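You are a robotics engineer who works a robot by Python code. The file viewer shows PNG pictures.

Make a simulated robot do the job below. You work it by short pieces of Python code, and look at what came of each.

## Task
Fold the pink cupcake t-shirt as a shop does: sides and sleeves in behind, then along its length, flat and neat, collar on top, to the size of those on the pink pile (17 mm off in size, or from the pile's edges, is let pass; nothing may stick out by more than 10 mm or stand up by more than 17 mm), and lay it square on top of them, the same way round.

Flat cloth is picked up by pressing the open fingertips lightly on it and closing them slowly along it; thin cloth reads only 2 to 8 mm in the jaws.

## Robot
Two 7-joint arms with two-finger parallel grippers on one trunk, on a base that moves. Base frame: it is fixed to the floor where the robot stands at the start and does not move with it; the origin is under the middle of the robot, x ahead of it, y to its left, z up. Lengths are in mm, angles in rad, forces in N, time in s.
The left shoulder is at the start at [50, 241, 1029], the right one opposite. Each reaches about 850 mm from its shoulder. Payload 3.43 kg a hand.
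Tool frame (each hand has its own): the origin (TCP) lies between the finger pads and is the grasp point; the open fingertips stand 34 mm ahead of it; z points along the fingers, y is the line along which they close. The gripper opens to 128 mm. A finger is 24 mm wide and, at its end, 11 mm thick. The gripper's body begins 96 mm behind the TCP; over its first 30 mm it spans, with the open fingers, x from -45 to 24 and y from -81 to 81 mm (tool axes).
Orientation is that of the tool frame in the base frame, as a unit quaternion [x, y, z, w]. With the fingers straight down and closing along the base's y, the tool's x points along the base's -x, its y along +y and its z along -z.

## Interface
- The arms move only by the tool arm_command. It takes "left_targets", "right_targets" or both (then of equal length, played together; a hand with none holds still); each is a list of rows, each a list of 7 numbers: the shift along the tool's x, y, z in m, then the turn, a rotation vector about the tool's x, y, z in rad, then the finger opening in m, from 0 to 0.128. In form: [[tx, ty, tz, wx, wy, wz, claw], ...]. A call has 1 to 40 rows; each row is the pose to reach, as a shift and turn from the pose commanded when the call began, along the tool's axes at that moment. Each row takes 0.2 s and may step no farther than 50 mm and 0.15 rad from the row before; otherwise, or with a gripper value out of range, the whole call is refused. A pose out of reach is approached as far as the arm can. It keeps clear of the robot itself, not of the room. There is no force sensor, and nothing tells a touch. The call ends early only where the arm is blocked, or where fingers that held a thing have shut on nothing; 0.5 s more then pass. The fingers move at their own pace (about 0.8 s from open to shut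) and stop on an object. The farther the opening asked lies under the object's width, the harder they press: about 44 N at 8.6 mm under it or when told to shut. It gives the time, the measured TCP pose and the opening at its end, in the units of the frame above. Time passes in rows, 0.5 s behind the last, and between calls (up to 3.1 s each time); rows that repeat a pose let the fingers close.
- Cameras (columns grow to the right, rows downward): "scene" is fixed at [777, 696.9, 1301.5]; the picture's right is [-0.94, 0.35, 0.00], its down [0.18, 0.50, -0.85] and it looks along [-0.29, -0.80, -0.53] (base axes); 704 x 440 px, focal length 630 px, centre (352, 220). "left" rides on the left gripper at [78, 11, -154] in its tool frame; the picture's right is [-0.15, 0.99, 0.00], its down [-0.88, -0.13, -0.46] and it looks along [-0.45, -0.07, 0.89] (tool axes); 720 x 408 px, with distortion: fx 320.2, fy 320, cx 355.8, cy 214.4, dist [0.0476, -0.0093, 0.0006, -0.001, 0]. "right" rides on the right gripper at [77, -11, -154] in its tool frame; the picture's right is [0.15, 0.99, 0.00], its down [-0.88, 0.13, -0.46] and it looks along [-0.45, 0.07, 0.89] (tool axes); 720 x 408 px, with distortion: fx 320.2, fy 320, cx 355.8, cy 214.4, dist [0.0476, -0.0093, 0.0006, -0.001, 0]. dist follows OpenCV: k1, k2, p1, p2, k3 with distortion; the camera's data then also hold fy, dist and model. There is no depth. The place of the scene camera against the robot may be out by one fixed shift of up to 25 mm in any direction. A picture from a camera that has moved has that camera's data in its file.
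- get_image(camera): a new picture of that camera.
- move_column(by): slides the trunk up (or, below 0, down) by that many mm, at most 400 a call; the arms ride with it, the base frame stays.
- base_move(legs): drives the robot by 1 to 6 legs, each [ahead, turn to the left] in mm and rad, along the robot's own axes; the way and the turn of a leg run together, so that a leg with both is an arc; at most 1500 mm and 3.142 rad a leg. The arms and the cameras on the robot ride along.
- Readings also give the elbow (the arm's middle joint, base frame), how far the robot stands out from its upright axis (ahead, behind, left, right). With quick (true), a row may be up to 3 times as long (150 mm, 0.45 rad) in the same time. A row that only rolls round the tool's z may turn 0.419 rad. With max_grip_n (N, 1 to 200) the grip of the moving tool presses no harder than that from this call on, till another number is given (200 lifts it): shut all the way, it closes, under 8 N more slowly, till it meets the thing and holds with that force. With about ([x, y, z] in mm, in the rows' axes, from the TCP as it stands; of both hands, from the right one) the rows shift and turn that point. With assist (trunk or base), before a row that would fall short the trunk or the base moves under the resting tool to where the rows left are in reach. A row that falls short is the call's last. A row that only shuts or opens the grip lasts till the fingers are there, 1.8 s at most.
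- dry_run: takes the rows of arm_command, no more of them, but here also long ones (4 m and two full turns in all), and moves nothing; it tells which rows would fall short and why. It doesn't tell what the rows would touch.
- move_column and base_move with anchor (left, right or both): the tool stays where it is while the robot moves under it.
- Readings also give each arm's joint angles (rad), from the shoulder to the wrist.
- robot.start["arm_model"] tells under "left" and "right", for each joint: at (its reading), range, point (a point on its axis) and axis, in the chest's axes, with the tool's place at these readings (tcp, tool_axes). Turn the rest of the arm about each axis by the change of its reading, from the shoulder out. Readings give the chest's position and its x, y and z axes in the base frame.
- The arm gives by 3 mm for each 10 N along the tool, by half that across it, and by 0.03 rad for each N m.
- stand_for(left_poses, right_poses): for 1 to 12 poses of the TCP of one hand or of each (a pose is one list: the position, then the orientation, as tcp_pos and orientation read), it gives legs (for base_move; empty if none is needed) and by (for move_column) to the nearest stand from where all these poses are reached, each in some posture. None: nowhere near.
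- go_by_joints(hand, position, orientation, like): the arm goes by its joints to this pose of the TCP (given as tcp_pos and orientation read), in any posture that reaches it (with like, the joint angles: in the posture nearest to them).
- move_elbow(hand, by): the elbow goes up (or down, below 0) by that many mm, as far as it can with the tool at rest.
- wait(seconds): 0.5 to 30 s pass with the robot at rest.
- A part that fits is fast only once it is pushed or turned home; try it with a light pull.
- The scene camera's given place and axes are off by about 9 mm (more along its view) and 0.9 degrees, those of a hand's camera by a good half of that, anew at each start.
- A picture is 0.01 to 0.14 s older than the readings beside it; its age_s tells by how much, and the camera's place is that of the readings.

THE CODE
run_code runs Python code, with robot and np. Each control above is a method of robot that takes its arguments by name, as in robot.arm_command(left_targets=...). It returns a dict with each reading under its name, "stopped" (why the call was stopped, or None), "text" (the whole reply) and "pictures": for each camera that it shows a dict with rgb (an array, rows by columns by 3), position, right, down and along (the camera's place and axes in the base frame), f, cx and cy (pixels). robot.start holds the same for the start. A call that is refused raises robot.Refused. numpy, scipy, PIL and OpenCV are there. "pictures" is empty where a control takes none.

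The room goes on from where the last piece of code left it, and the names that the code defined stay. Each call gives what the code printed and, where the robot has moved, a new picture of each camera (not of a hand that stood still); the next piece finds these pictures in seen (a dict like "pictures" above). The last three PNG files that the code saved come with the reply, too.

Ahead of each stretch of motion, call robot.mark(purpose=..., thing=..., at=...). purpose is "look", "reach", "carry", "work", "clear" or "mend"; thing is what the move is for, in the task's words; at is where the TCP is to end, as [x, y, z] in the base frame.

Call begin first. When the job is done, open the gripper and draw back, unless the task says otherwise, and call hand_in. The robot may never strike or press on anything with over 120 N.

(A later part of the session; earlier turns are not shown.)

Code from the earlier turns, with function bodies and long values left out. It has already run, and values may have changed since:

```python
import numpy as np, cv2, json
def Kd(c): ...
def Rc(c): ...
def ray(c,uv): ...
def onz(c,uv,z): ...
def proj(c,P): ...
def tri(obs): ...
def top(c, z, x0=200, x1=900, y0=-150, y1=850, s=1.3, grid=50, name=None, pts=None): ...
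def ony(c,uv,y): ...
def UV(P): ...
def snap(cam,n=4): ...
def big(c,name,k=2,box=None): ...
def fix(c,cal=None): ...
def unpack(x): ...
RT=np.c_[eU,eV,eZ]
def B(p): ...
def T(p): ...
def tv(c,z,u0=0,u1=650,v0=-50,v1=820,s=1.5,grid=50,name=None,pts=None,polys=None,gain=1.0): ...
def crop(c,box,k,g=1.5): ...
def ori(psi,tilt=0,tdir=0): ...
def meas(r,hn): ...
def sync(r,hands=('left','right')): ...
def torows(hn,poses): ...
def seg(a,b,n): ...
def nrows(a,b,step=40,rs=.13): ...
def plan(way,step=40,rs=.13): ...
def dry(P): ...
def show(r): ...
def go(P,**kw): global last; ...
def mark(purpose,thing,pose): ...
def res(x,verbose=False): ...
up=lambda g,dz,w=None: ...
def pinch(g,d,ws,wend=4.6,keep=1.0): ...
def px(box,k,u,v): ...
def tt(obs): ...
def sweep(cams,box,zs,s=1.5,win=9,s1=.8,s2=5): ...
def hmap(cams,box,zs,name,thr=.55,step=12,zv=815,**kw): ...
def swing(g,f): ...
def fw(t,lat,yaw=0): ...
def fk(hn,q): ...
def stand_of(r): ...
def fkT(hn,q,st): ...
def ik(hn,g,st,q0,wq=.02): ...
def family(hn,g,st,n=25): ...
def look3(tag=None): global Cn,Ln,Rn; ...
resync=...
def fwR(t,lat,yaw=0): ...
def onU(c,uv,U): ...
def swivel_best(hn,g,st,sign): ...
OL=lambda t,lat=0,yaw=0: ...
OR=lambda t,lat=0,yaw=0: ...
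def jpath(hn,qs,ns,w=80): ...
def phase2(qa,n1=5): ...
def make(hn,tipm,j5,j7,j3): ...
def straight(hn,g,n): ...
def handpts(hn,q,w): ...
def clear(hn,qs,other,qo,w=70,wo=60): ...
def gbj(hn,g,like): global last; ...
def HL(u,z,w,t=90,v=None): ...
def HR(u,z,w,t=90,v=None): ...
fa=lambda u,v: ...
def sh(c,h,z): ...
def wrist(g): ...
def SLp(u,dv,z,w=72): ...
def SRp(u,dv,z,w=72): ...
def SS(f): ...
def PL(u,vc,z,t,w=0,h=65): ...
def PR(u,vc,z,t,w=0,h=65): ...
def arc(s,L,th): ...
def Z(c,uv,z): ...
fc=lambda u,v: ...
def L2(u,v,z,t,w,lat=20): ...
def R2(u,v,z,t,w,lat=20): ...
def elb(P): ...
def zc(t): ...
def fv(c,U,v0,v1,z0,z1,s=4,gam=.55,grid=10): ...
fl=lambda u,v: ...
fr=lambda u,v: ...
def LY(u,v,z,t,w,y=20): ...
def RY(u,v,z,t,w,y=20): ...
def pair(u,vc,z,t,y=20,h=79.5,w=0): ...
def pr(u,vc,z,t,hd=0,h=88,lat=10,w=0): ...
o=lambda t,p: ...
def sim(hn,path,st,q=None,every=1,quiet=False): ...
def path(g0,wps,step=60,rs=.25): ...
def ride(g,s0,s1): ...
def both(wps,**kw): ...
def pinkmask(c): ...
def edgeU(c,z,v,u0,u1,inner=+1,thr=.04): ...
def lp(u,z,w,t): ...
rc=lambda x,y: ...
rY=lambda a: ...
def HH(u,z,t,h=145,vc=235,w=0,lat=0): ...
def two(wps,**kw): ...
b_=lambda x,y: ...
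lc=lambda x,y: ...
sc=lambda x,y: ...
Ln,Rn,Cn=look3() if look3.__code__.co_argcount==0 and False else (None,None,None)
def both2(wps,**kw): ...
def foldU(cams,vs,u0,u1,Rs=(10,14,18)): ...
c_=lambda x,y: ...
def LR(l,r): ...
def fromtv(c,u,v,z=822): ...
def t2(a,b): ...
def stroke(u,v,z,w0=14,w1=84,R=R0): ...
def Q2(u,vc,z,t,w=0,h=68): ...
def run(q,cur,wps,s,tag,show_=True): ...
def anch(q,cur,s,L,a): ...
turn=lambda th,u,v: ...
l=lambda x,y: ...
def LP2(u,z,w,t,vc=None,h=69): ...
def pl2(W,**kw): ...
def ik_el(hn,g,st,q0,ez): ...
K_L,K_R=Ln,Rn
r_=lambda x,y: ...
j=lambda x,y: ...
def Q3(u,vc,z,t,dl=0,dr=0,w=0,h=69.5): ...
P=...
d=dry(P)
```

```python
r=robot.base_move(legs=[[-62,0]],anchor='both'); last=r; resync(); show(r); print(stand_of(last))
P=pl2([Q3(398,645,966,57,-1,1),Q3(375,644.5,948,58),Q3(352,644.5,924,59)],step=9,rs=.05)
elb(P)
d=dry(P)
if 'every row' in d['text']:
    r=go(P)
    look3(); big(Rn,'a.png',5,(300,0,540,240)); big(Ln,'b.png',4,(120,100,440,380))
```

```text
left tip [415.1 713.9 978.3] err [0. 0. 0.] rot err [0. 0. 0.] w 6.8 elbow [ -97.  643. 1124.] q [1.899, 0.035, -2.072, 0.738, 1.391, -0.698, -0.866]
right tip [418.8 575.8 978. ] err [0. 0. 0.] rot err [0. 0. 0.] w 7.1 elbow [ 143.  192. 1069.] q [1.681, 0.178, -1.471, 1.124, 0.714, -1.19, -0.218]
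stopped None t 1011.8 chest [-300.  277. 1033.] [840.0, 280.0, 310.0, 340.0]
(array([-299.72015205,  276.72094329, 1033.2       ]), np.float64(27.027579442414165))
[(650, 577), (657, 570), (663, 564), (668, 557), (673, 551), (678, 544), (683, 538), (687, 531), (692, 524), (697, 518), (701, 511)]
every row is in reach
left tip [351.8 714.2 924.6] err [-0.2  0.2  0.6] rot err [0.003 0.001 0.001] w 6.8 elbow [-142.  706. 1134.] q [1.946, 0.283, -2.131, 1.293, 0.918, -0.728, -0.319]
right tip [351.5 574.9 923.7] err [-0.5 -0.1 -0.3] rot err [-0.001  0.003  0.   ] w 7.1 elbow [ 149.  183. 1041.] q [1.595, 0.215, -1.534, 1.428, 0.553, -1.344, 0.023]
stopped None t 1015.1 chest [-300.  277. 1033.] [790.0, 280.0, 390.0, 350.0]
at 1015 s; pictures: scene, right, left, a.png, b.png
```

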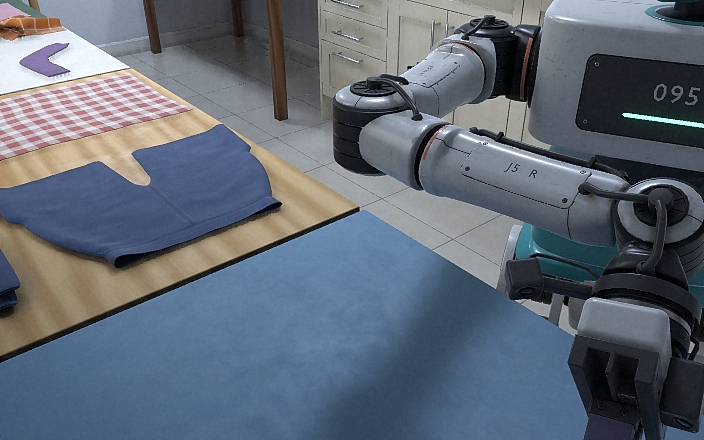

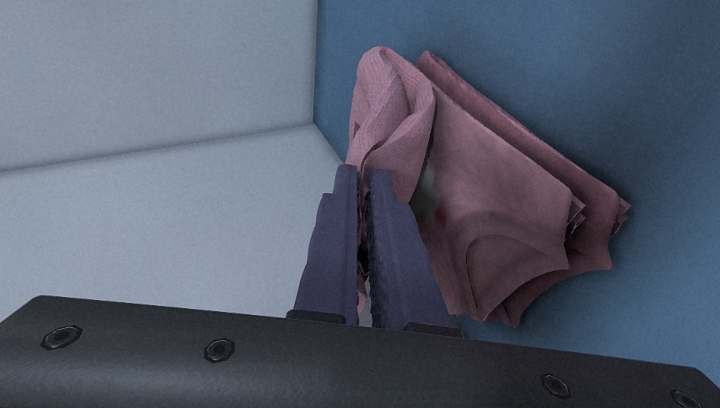

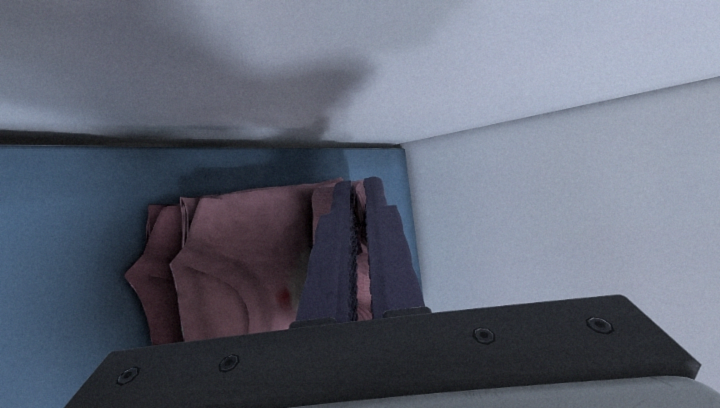

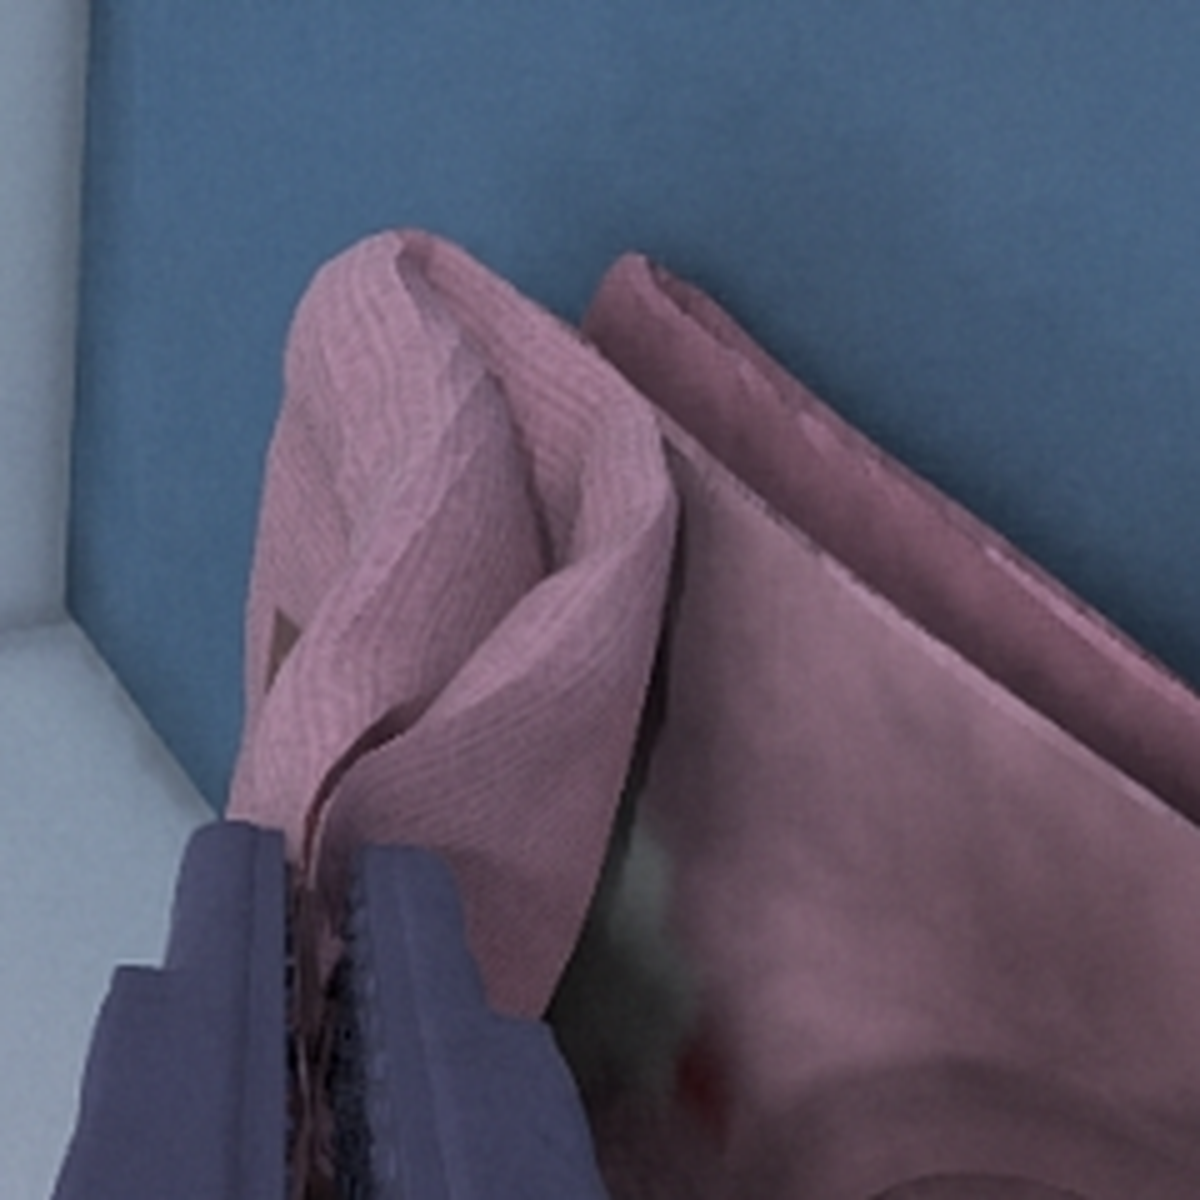

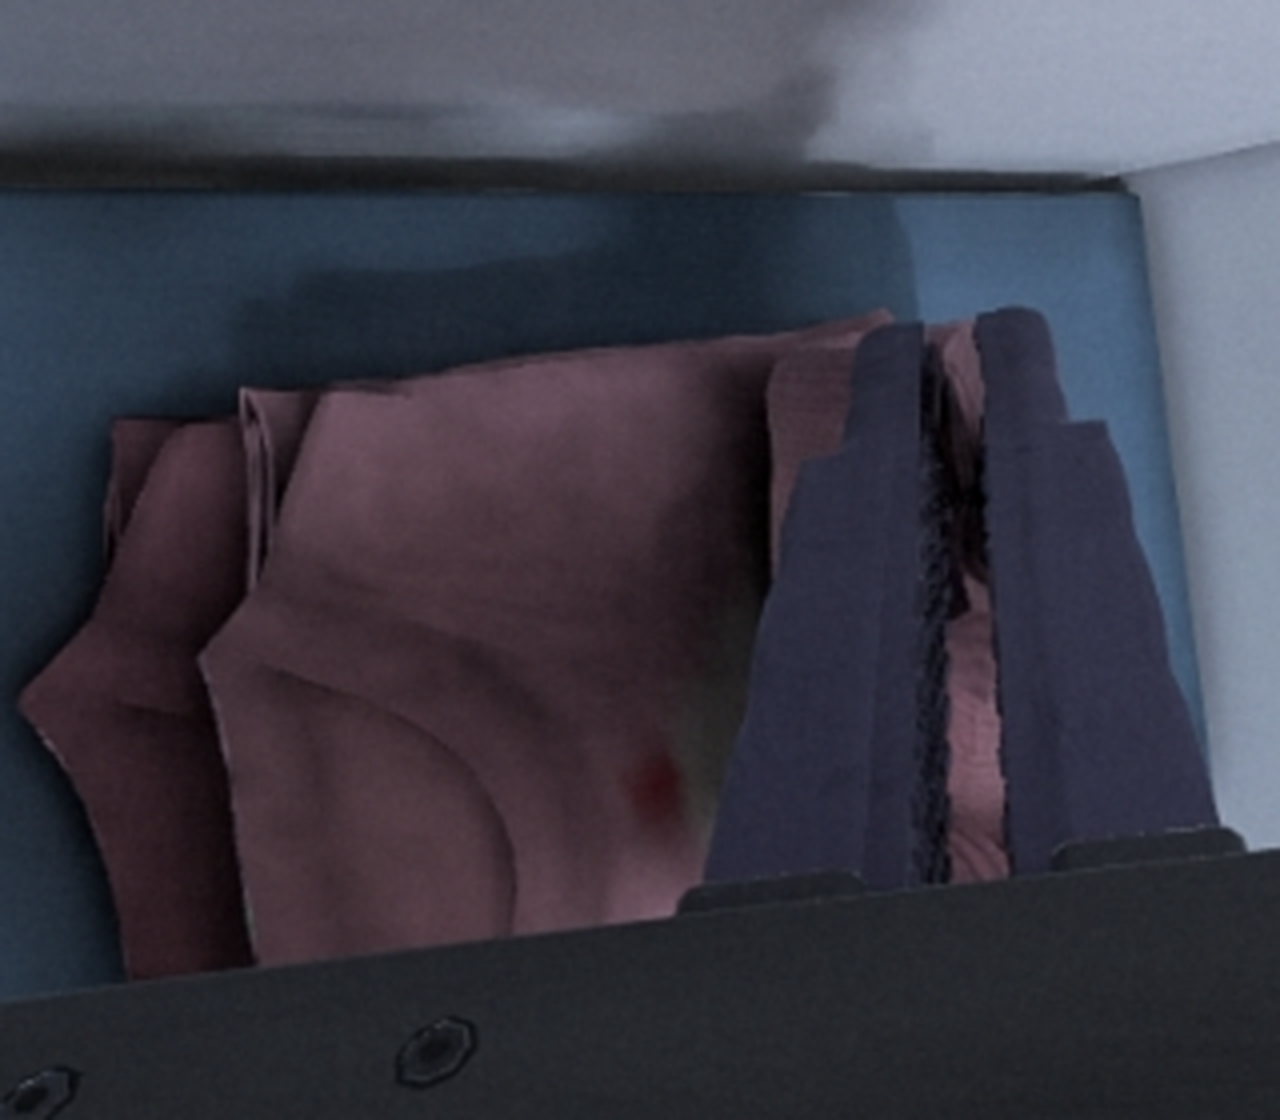

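```python
for z in (835,842,850): print(z,'fold R',Z(Rn,(381,46),z),'edge',Z(Rn,(431,83),z),'L edge',Z(Ln,(314,188),z))
print('pile tips', tt([(Rn,(568,268)),(K_R,(625.7,352.8))]), Z(Rn,(568,268),831.4),'left tip',tt([(Ln,(169.5,264)),(Rn,(483,320))]),'low left tip',tt([(Ln,(125,276)),(Rn,(516,326))]))
print('pile hem L',Z(Ln,(180,197),826),'low',Z(Ln,(148,205),807),'low fold R',Z(Rn,(426,51),811))
```

```text
835 fold R [[485. 553. 835.]] edge [[412. 551. 835.]] L edge [[413. 722. 835.]]
842 fold R [[475. 549. 842.]] edge [[405. 547. 842.]] L edge [[405. 722. 842.]]
850 fold R [[463. 544. 850.]] edge [[397. 542. 850.]] L edge [[396. 723. 850.]]
pile tips (array([263.5, 591.4, 831.3]), [[-0.2, 0.1], [0.1, -0.1]]) [[263. 591. 831.]] left tip (array([276. , 690.7, 829. ]), [[0.3, -0.1], [0.2, 0.1]]) low left tip (array([259.8, 687.8, 808.5]), [[0.7, -0.3], [0.4, 0.3]])
pile hem L [[292. 731. 826.]] low [[281. 728. 807.]] low fold R [[454. 547. 811.]]
at 1015 s; pictures: none, as the robot has not moved
```

```python
r=robot.base_move(legs=[[-76,0]],anchor='both'); last=r; resync(); show(r); print(stand_of(last))
P=pl2([Q3(338,645,921,59),Q3(321,645,894,60),Q3(312,645,874,62),Q3(307,645,857,64)],step=7,rs=.05)
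elb(P)
d=dry(P)
if 'every row' in d['text']:
    r=go(P)
    look3(); big(Rn,'a.png',4,(280,0,600,300)); big(Ln,'b.png',4,(180,100,500,380))
```

```text
left tip [350.7 713.7 924.9] err [0. 0. 0.] rot err [0. 0. 0.] w 6.8 elbow [-165.  627. 1087.] q [1.775, 0.089, -2.054, 0.723, 1.229, -0.581, -0.791]
right tip [351.  574.4 924.8] err [0. 0. 0.] rot err [0. 0. 0.] w 7.1 elbow [  62.  191. 1040.] q [1.59, 0.065, -1.522, 0.988, 0.6, -1.105, -0.152]
stopped None t 1017.3 chest [-369.  242. 1033.] [860.0, 280.0, 320.0, 300.0]
(array([-368.56186349,  241.6915447 , 1033.4       ]), np.float64(27.027579442414165))
[(635, 579), (642, 573), (646, 569), (650, 565), (653, 561), (657, 557), (660, 554), (664, 551), (667, 548), (670, 545), (673, 542), (676, 540), (678, 538), (681, 536)]
every row is in reach
left tip [307.9 714.7 856.6] err [ 0.9  0.2 -0.4] rot err [0.003 0.    0.003] w 6.8 elbow [-198.  679. 1068.] q [1.723, 0.286, -2.1, 1.133, 0.581, -0.609, -0.131]
right tip [307.7 575.5 856.8] err [ 0.7 -0.  -0.2] rot err [-0.003  0.001 -0.001] w 7.1 elbow [ 64. 185. 999.] q [1.464, 0.084, -1.623, 1.19, 0.346, -1.196, 0.096]
stopped None t 1020.9 chest [-368.  242. 1033.] [820.0, 280.0, 390.0, 310.0]
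at 1021 s; pictures: scene, right, left, a.png, b.png
```

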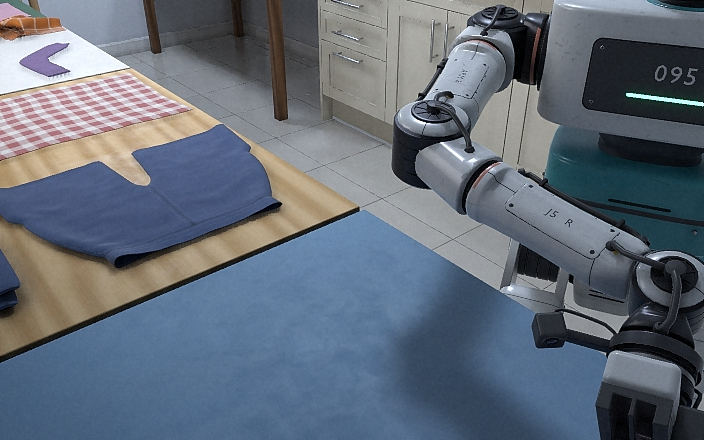

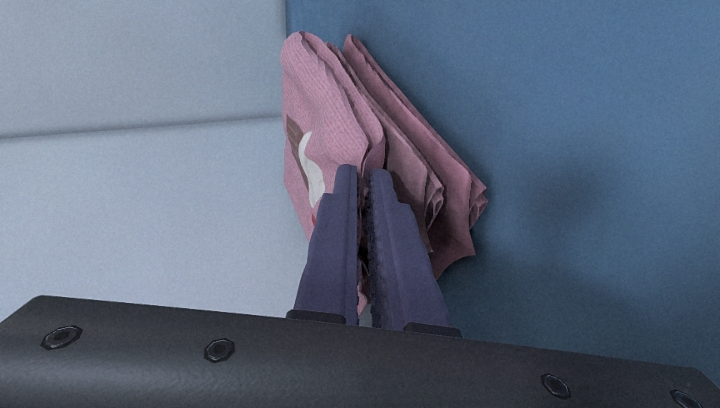

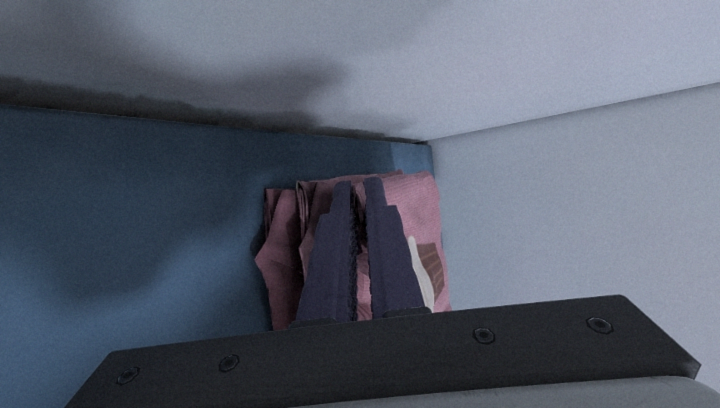

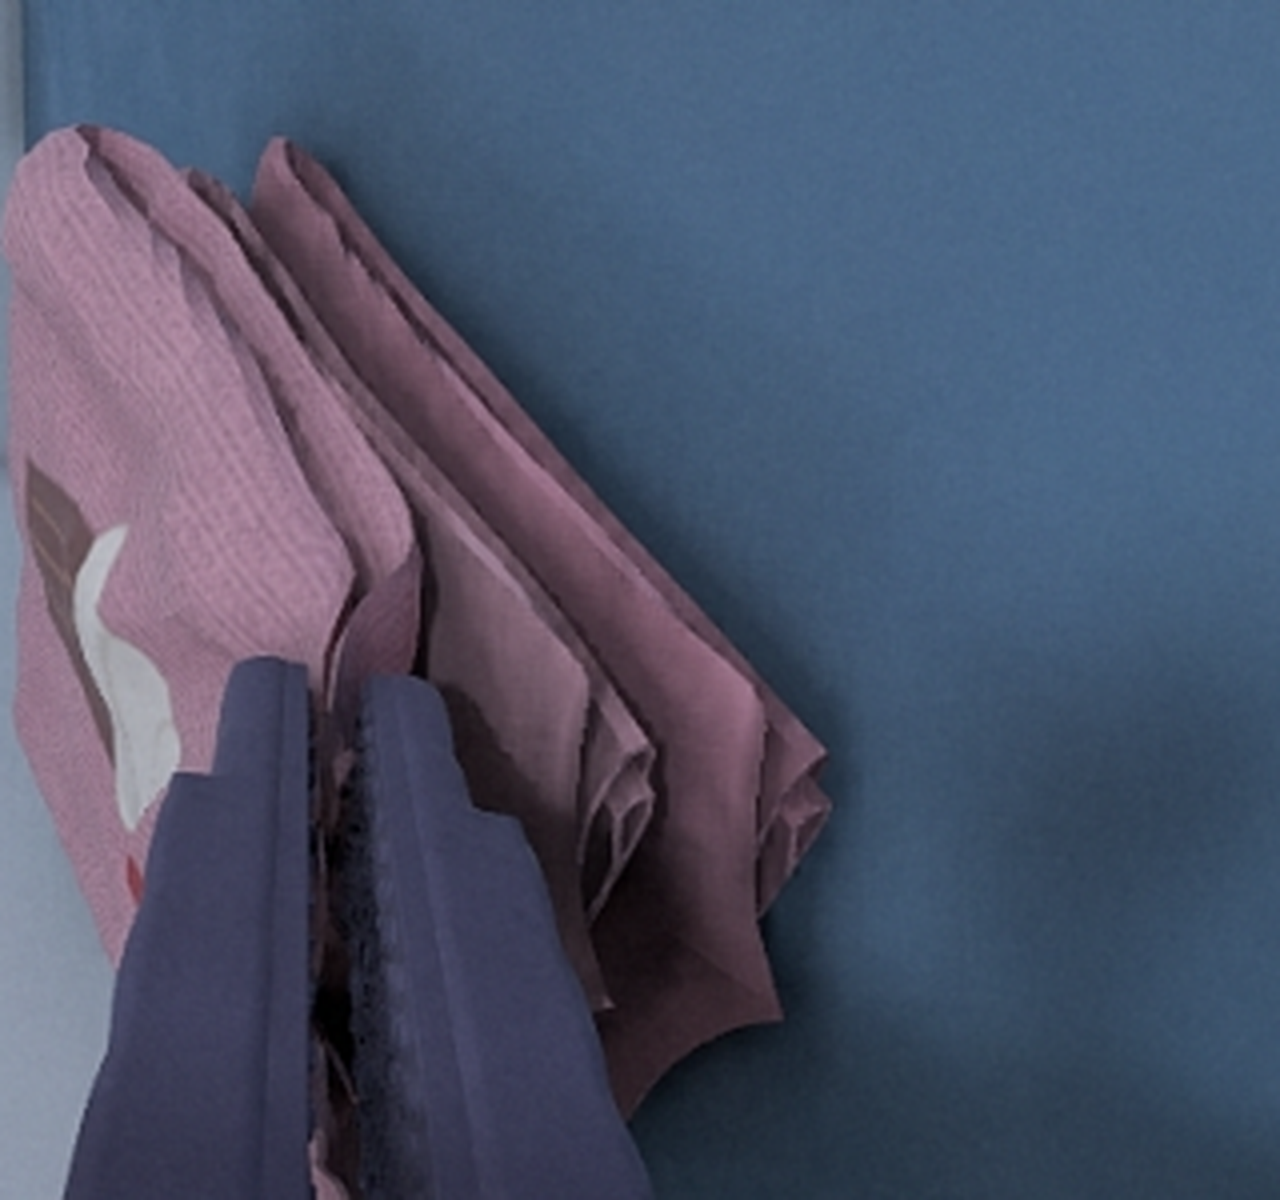

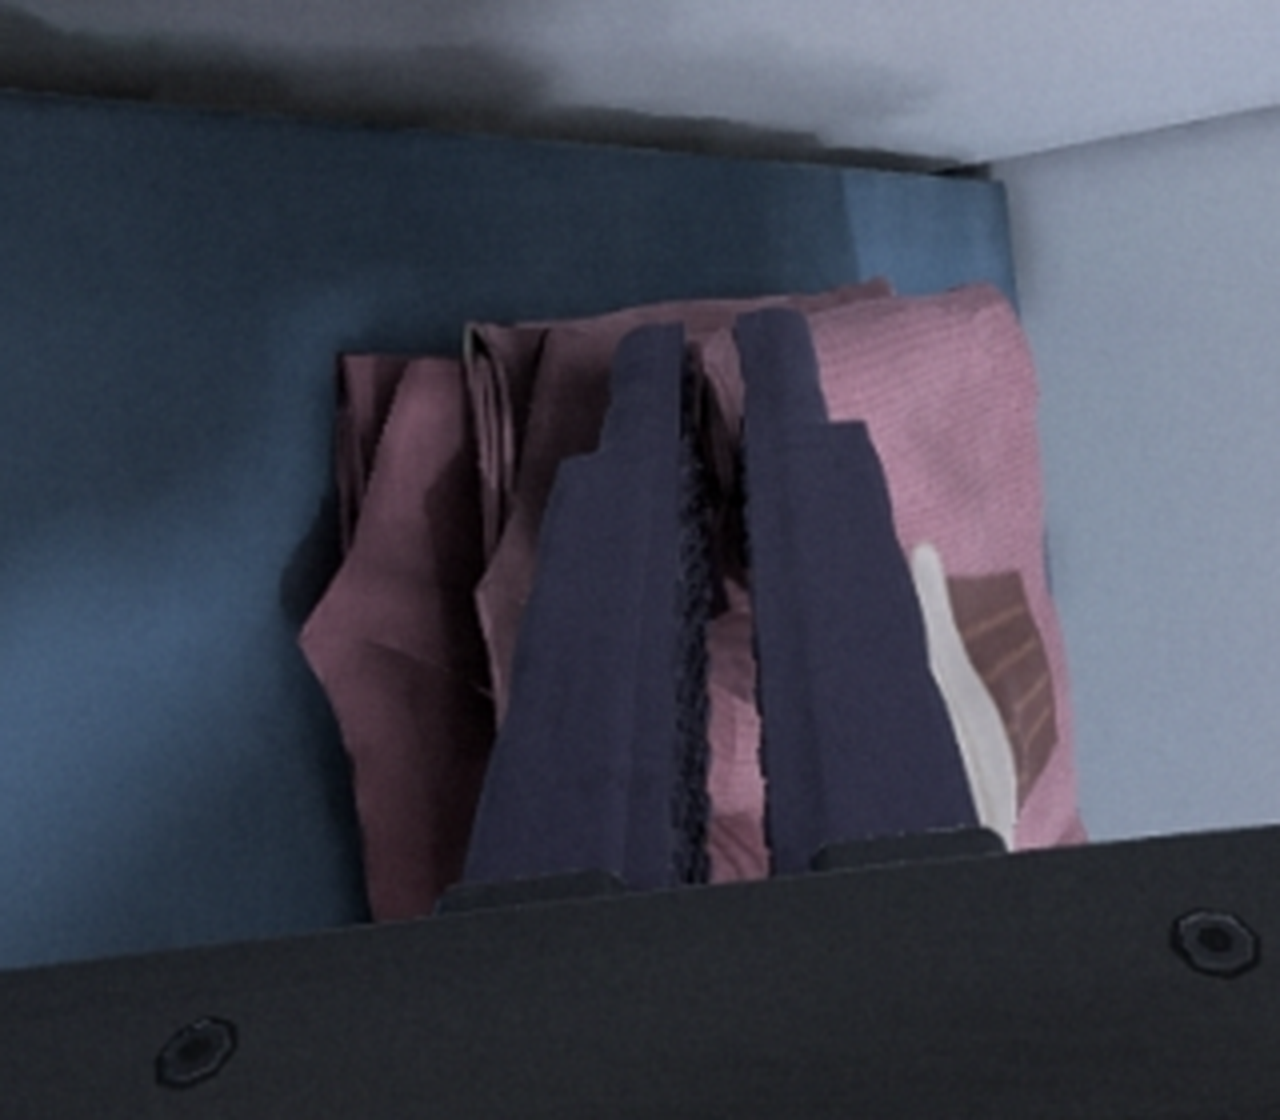

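```python
def onV(c,uv,V):
    c=fix(c);v=(ray(c,uv)@RT).reshape(-1,3);p=T(c['position']);return np.round(p+v*((V-p[1])/v[:,1])[:,None])
print('my fold R',[onV(Rn,(301,31),V).tolist() for V in (548,552,556)])
print('pile top fold R',onV(Rn,(327,42),556),'low',onV(Rn,(350,34),546))
print('pile top tip R',Z(Rn,(432.5,251.5),831),'low tip R',Z(Rn,(475,255),810.8),'low tip L',Z(Ln,(255,260),808.5),'top tip L',Z(Ln,(299,248),829))
print('my fold L',[Z(Ln,(428,171),z).tolist() for z in (840,846,852)],'pile',Z(Ln,(401,170),828))
print('cup corner',tt([(Ln,(435.5,243)),(Rn,(286,136))]),tt([(Ln,(444,288)),(Rn,(287,115))]))
hmap([Ln,Rn],(300,500,520,760),np.arange(825,885,.5),'a.png',zv=855,step=12,thr=.5)
```

```text
my fold R [[[465.0, 548.0, 847.0]], [[477.0, 552.0, 844.0]], [[488.0, 556.0, 841.0]]]
pile top fold R [[464. 556. 825.]] low [[454. 546. 809.]]
pile top tip R [[262. 590. 831.]] low tip R [[251. 586. 811.]] low tip L [[259. 688. 808.]] top tip L [[275. 690. 829.]]
my fold L [[[528.0, 721.0, 840.0]], [[507.0, 722.0, 846.0]], [[487.0, 722.0, 852.0]]] pile [[466. 728. 828.]]
cup corner (array([462.5, 644.5, 860.6]), [[2.4, -0.1], [2.6, 0.2]]) (array([436.7, 604.2, 868.4]), [[-0.3, -0.0], [-0.2, -0.0]])
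at 1021 s; pictures: a.png
```

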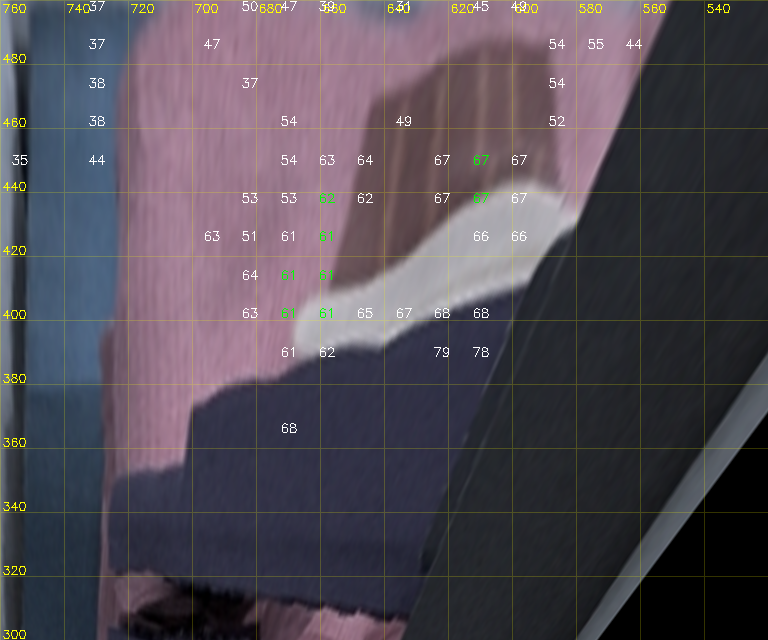

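```python
def LQ(u,z,w,t,vc=645,wc=None):
    uu,zz,w_,t=lp(u,z,w,t); return Q3(uu,vc,zz,t,0,0,w if wc is None else wc)
W=[LQ(304.5,851,7,65,wc=0),LQ(304.5,850.5,16,65),LQ(304.5,850.5,26,65),LQ(302,850.5,32,65),LQ(294,850,34,64),LQ(283,849.5,34,62),LQ(271,849.5,34,58),LQ(258,850,34,53),LQ(246,852,34,48),LQ(238,862,34,44),LQ(240,890,40,40,640)]
P=pl2(W,step=[8,8,8,8,8,8,8,8,8,12,20],rs=.06)
print(len(P['left']));elb(P)
d=dry(P)
if 'every row' in d['text']:
    mark('clear','folded pink cupcake t-shirt',P['left'][-1]); r=go(P)
    look3(); big(Rn,'a.png',3,(150,0,510,340)); big(Ln,'b.png',3,(250,80,610,380))
```

```text
17
[(683, 533), (682, 535), (680, 536), (681, 535), (685, 529), (687, 525), (688, 522), (688, 520), (688, 519), (687, 518), (685, 519), (684, 520), (683, 521), (681, 524), (679, 527), (672, 536), (664, 547)]
every row is in reach
left tip [255.9 709.1 902.2] err [ 0.5 -0.4 -0.6] rot err [-0.003 -0.002 -0.002] w 39.8 elbow [-203.  667. 1127.] q [1.911, 0.26, -2.019, 1.059, 1.414, -0.92, -0.969]
right tip [255.3 570.4 902.6] err [-0.1 -0.1 -0.3] rot err [-0.002  0.002  0.002] w 40.0 elbow [  66.  184. 1040.] q [1.576, 0.087, -1.358, 1.171, 0.841, -1.363, -0.152]
stopped None t 1025.4 chest [-368.  242. 1034.] [790.0, 280.0, 380.0, 320.0]
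at 1025 s; pictures: scene, right, left, a.png, b.png
```

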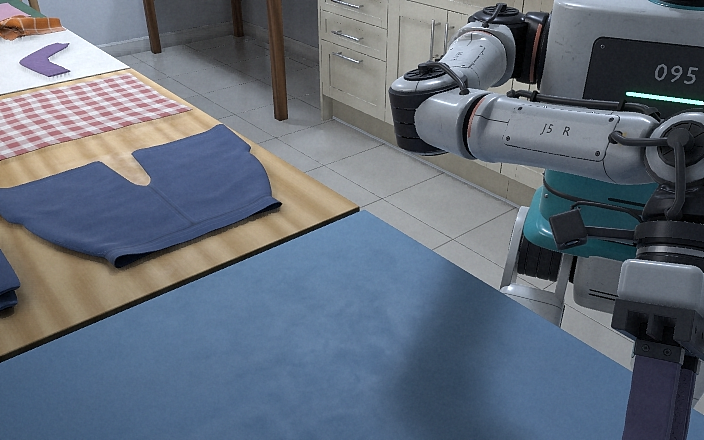

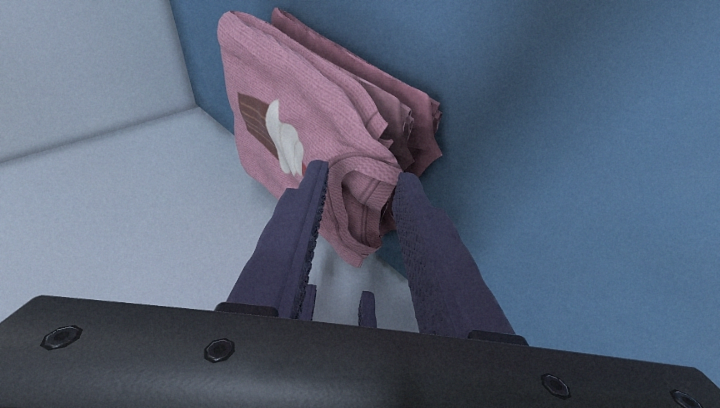

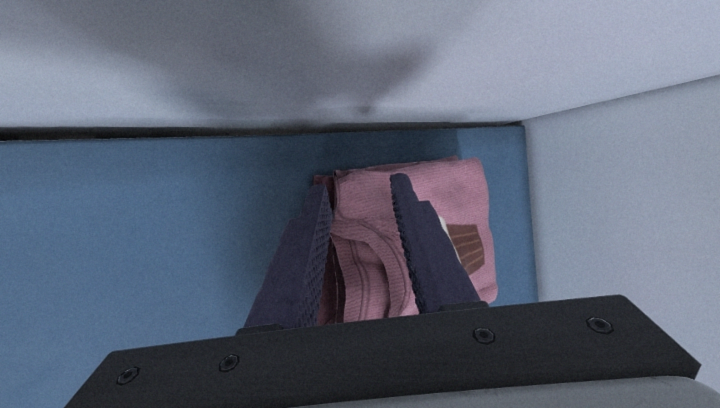

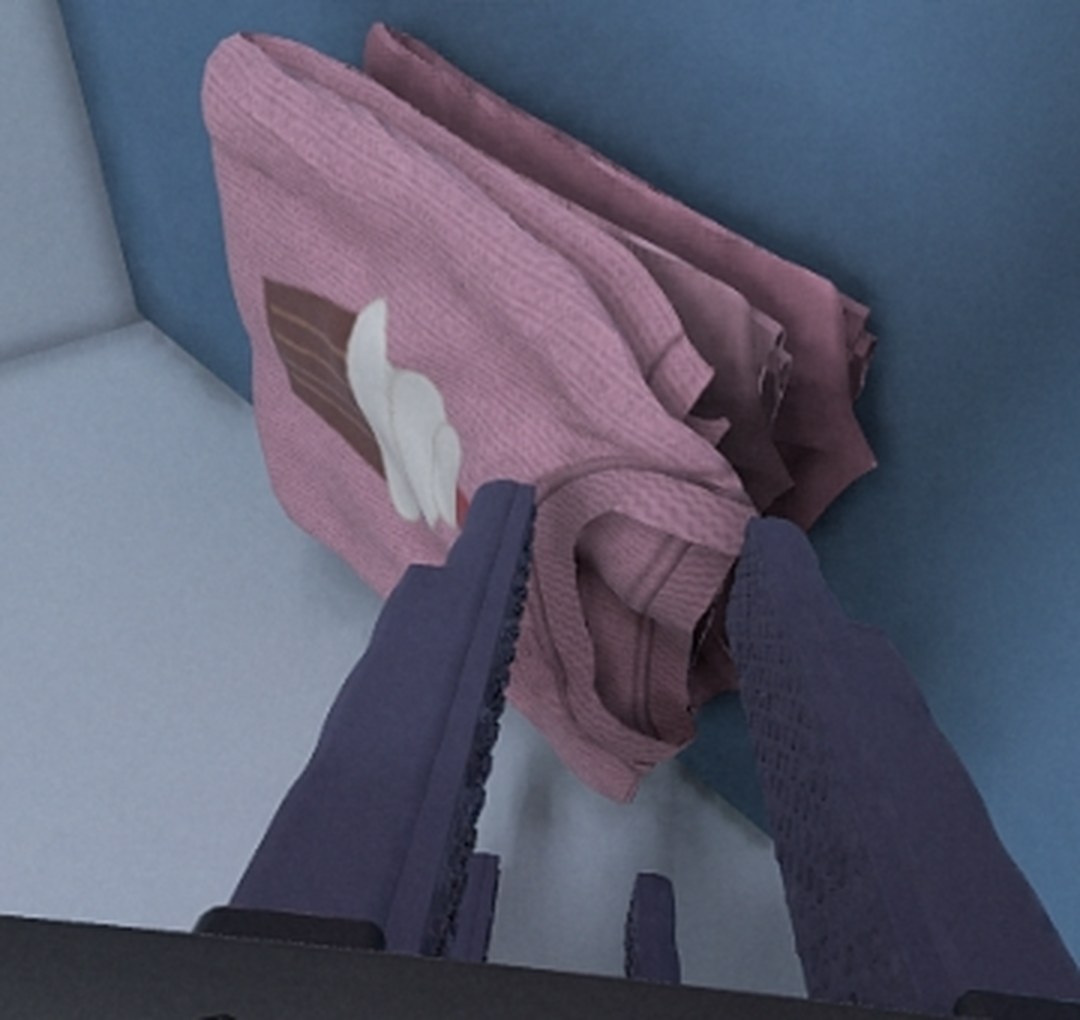

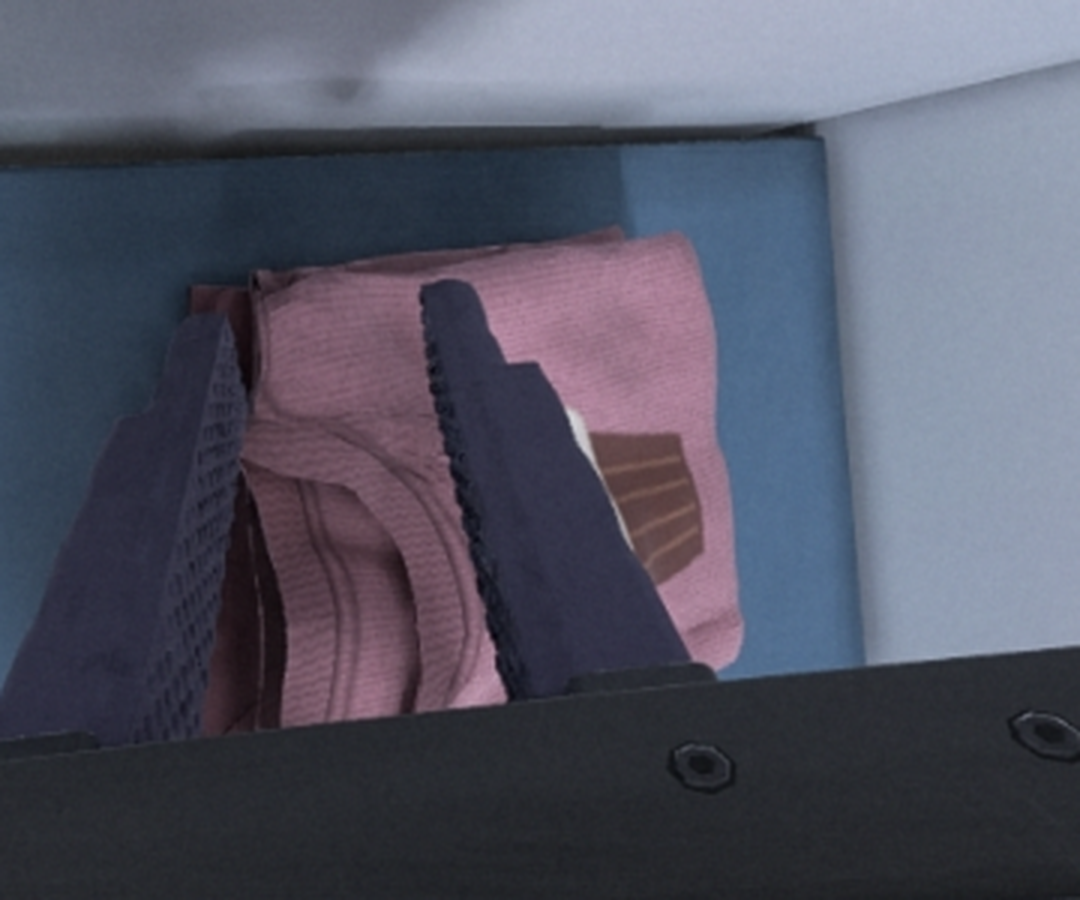

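```python
M_L,M_R=Ln,Rn
gl=((292,590,1010),OL(46,28),120); gr=((335,440,985),OR(22,20),120)
P=plan({'left':[((262,680,945),OL(42,22),70),gl],'right':[((275,535,942),OR(36,20),70),gr]},step=30,rs=.1)
elb(P)
d=dry(P)
if 'every row' in d['text']:
    mark('clear','folded pink cupcake t-shirt',gl); r=go(P)
    look3(); hmap([Ln,Rn],(240,500,520,760),np.arange(825,885,.5),'a.png',zv=855,step=12,thr=.5); big(Ln,'b.png',4,(180,20,480,280)); big(Rn,'c.png',4,(220,90,560,330))
```

```text
[(657, 545), (647, 545), (633, 548), (617, 552), (600, 557), (581, 564), (561, 571)]
every row is in reach
left tip [ 292.7  590.  1009.8] err [ 0.7  0.  -0.2] rot err [-0. -0.  0.] w 120.2 elbow [-163.  561. 1164.] q [2.04, -0.105, -1.983, 0.848, 1.388, -1.141, -0.785]
right tip [334.6 439.9 984.4] err [-0.4 -0.1 -0.6] rot err [-0.    -0.001  0.005] w 119.9 elbow [  82.  127. 1090.] q [1.731, 0.272, -1.133, 0.84, 1.234, -1.531, -0.646]
stopped None t 1027.5 chest [-368.  242. 1033.] [790.0, 280.0, 300.0, 380.0]
at 1027 s; pictures: scene, right, left, a.png, b.png, c.png
```

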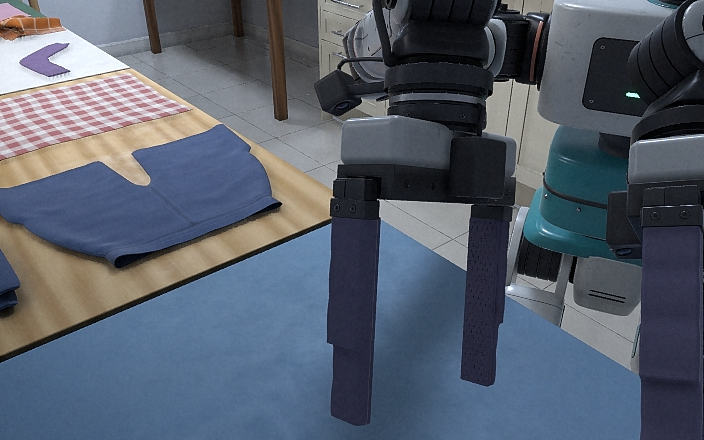

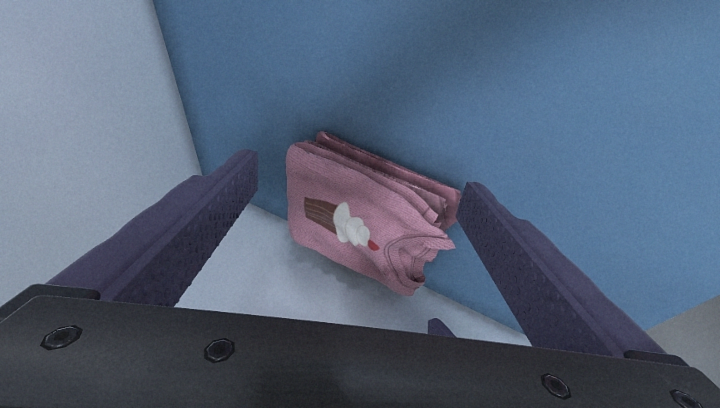

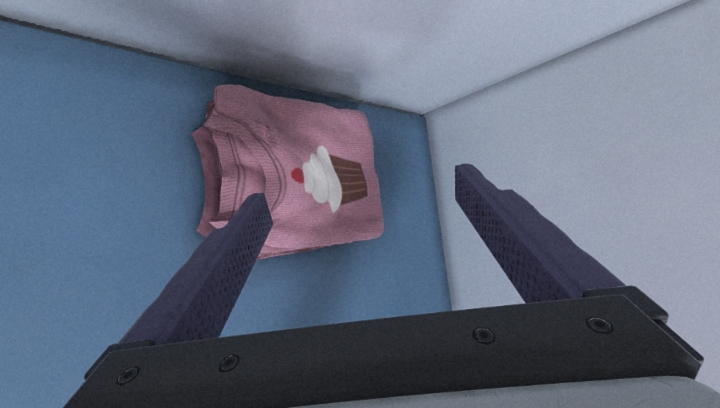

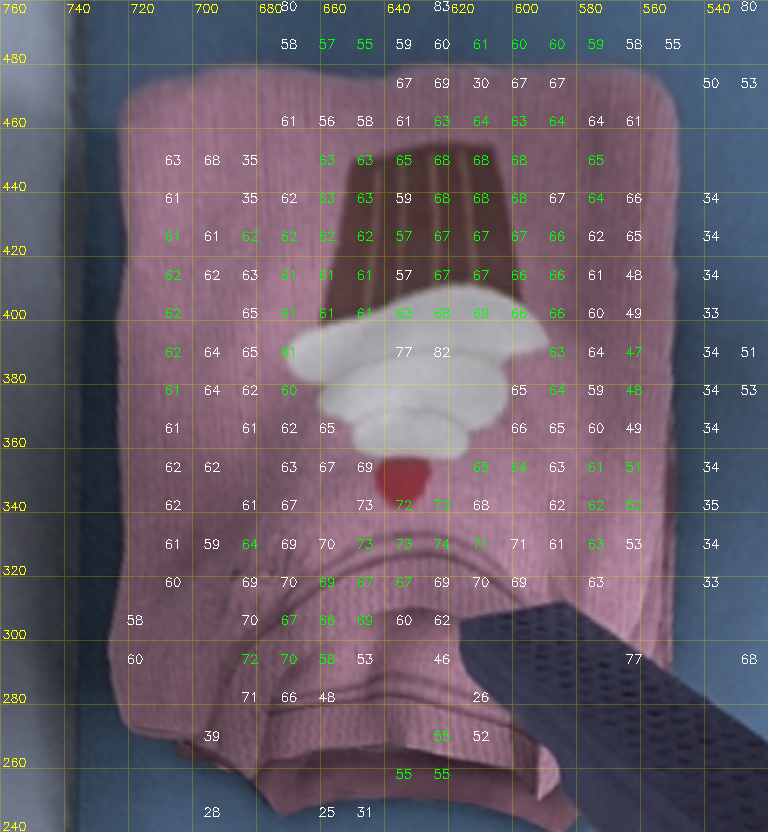

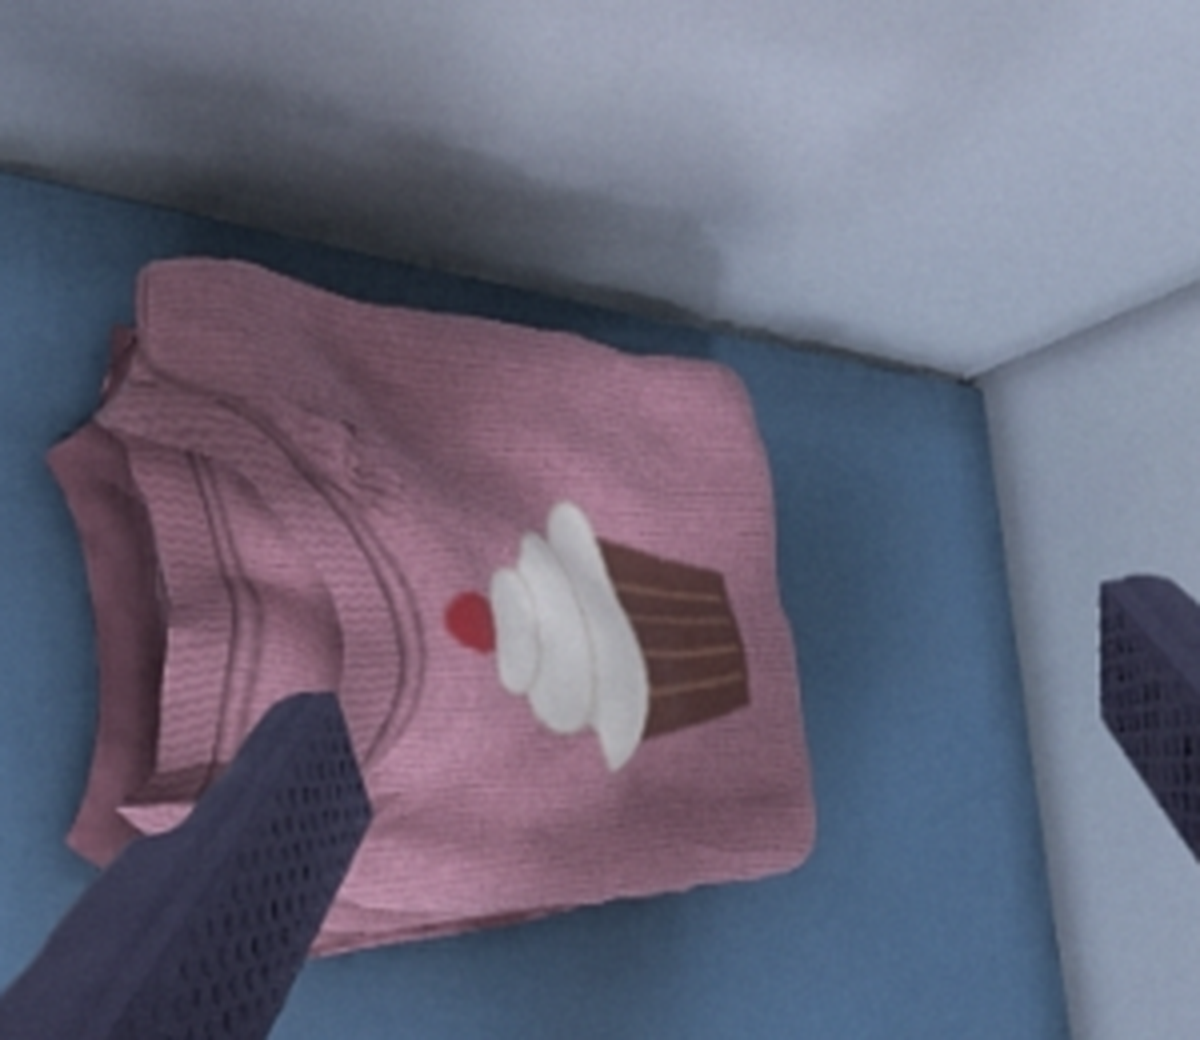

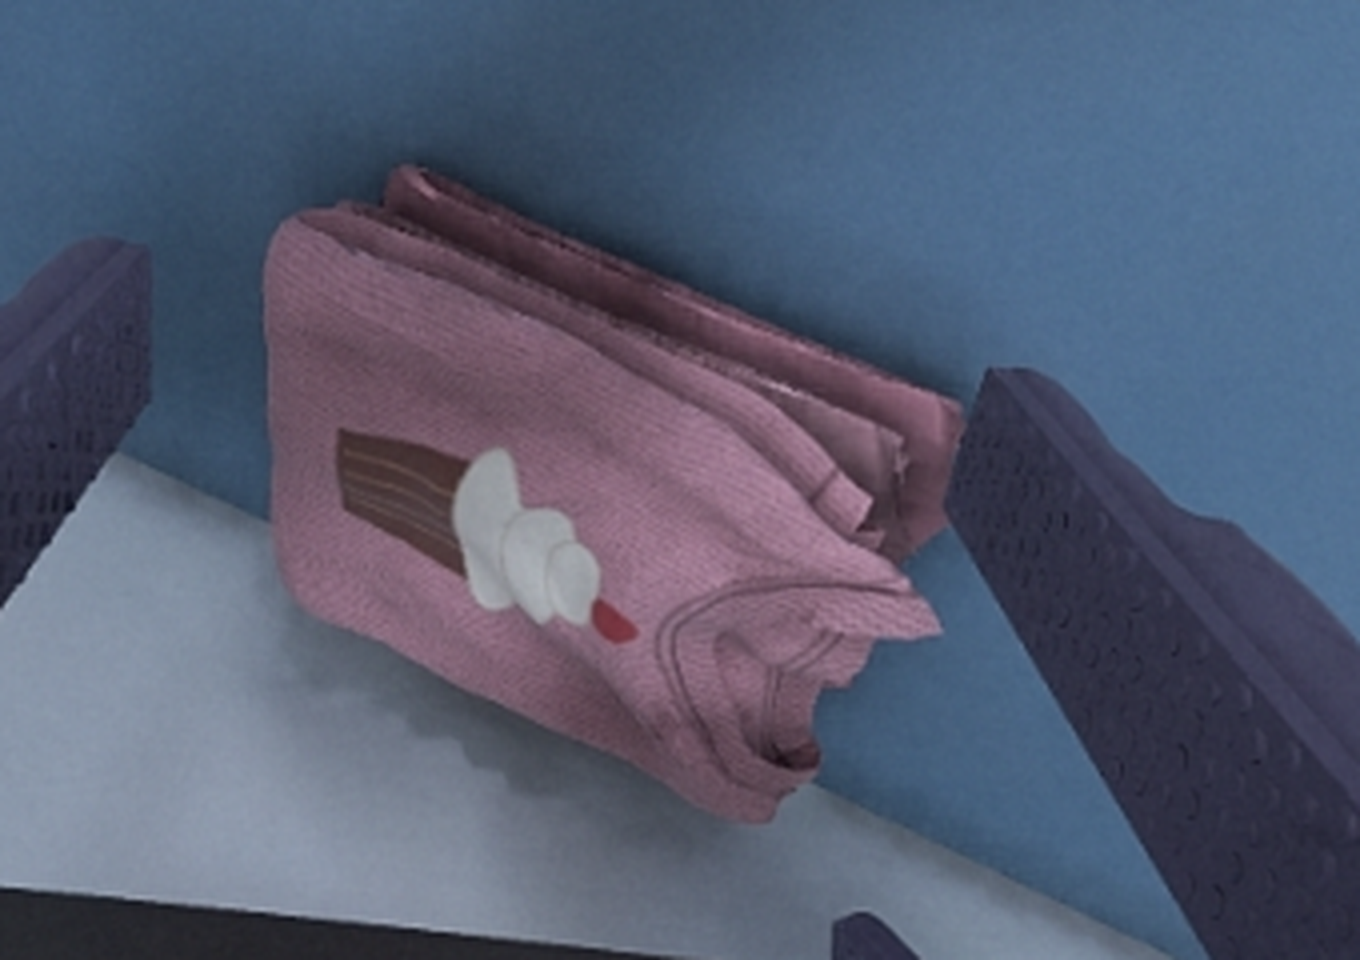

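```python
l=lambda x,y:(180+x/4,20+y/4); r_=lambda x,y:(220+x/4,90+y/4); mr=lambda x,y:(150+x/3,y/3); ml=lambda x,y:(250+x/3,80+y/3)
print('R tip',tt([(Ln,l(118,806)),(Rn,r_(941,632))]))
print('L tip',tt([(Ln,l(97,420)),(Rn,r_(820,762))]),tt([(Ln,l(97,420)),(M_R,mr(695,738))]),tt([(Ln,l(97,420)),(M_L,ml(238,460))]))
print('L shoulder',tt([(Ln,l(142,270)),(M_L,ml(258,305)),(Rn,r_(772,818))]))
print('cherry',tt([(Ln,l(468,622)),(Rn,r_(613,622))]))
print('front hem R',tt([(Rn,r_(872,500)),(M_R,mr(713,372))]),'back hem R',tt([(Rn,r_(884,535)),(M_R,mr(727,420))]))
print('R shoulder',tt([(Rn,r_(908,578)),(M_R,mr(738,478))]))
print('fold R',tt([(Rn,r_(298,212)),(M_R,mr(240,33)),(Ln,l(808,862))]))
print('front band centre',tt([(Ln,l(342,655)),(Rn,r_(716,640))]))
hmap([Ln,M_L],(240,500,520,760),np.arange(825,890,.5),'a.png',zv=860,step=12,thr=.55)
hmap([Rn,M_R],(240,500,520,760),np.arange(825,890,.5),'b.png',zv=860,step=12,thr=.55)
```

```text
R tip (array([249.7, 591.7, 857.4]), [[-0.4, 0.3], [-0.4, 0.0]])
L tip (array([259.4, 683. , 849.9]), [[0.1, -0.0], [0.1, -0.0]]) (array([260. , 684.7, 844.9]), [[-1.1, -0.1], [-0.9, -0.5]]) (array([258. , 681.4, 855.5]), [[0.7, -0.3], [-0.7, 0.5]])
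L shoulder (array([268.8, 718.3, 857.8]), [[-2.9, -1.3], [-1.4, 2.9], [-2.8, -0.1]])
cherry (array([337.8, 630.5, 873.1]), [[0.2, -0.1], [0.2, -0.0]])
front hem R (array([282. , 562.1, 849. ]), [[0.2, -0.2], [-0.3, 0.2]]) back hem R (array([274.8, 571.1, 850. ]), [[0.4, -0.5], [-0.7, 0.7]])
R shoulder (array([264.2, 578.2, 855.8]), [[0.1, -0.0], [-0.0, 0.0]])
fold R (array([472.4, 549.3, 847.6]), [[-2.7, 0.7], [-3.1, -1.8], [-4.1, 0.4]])
front band centre (array([305.4, 624.1, 866.7]), [[1.3, -0.6], [1.2, -0.2]])
at 1027 s; pictures: a.png, b.png
```

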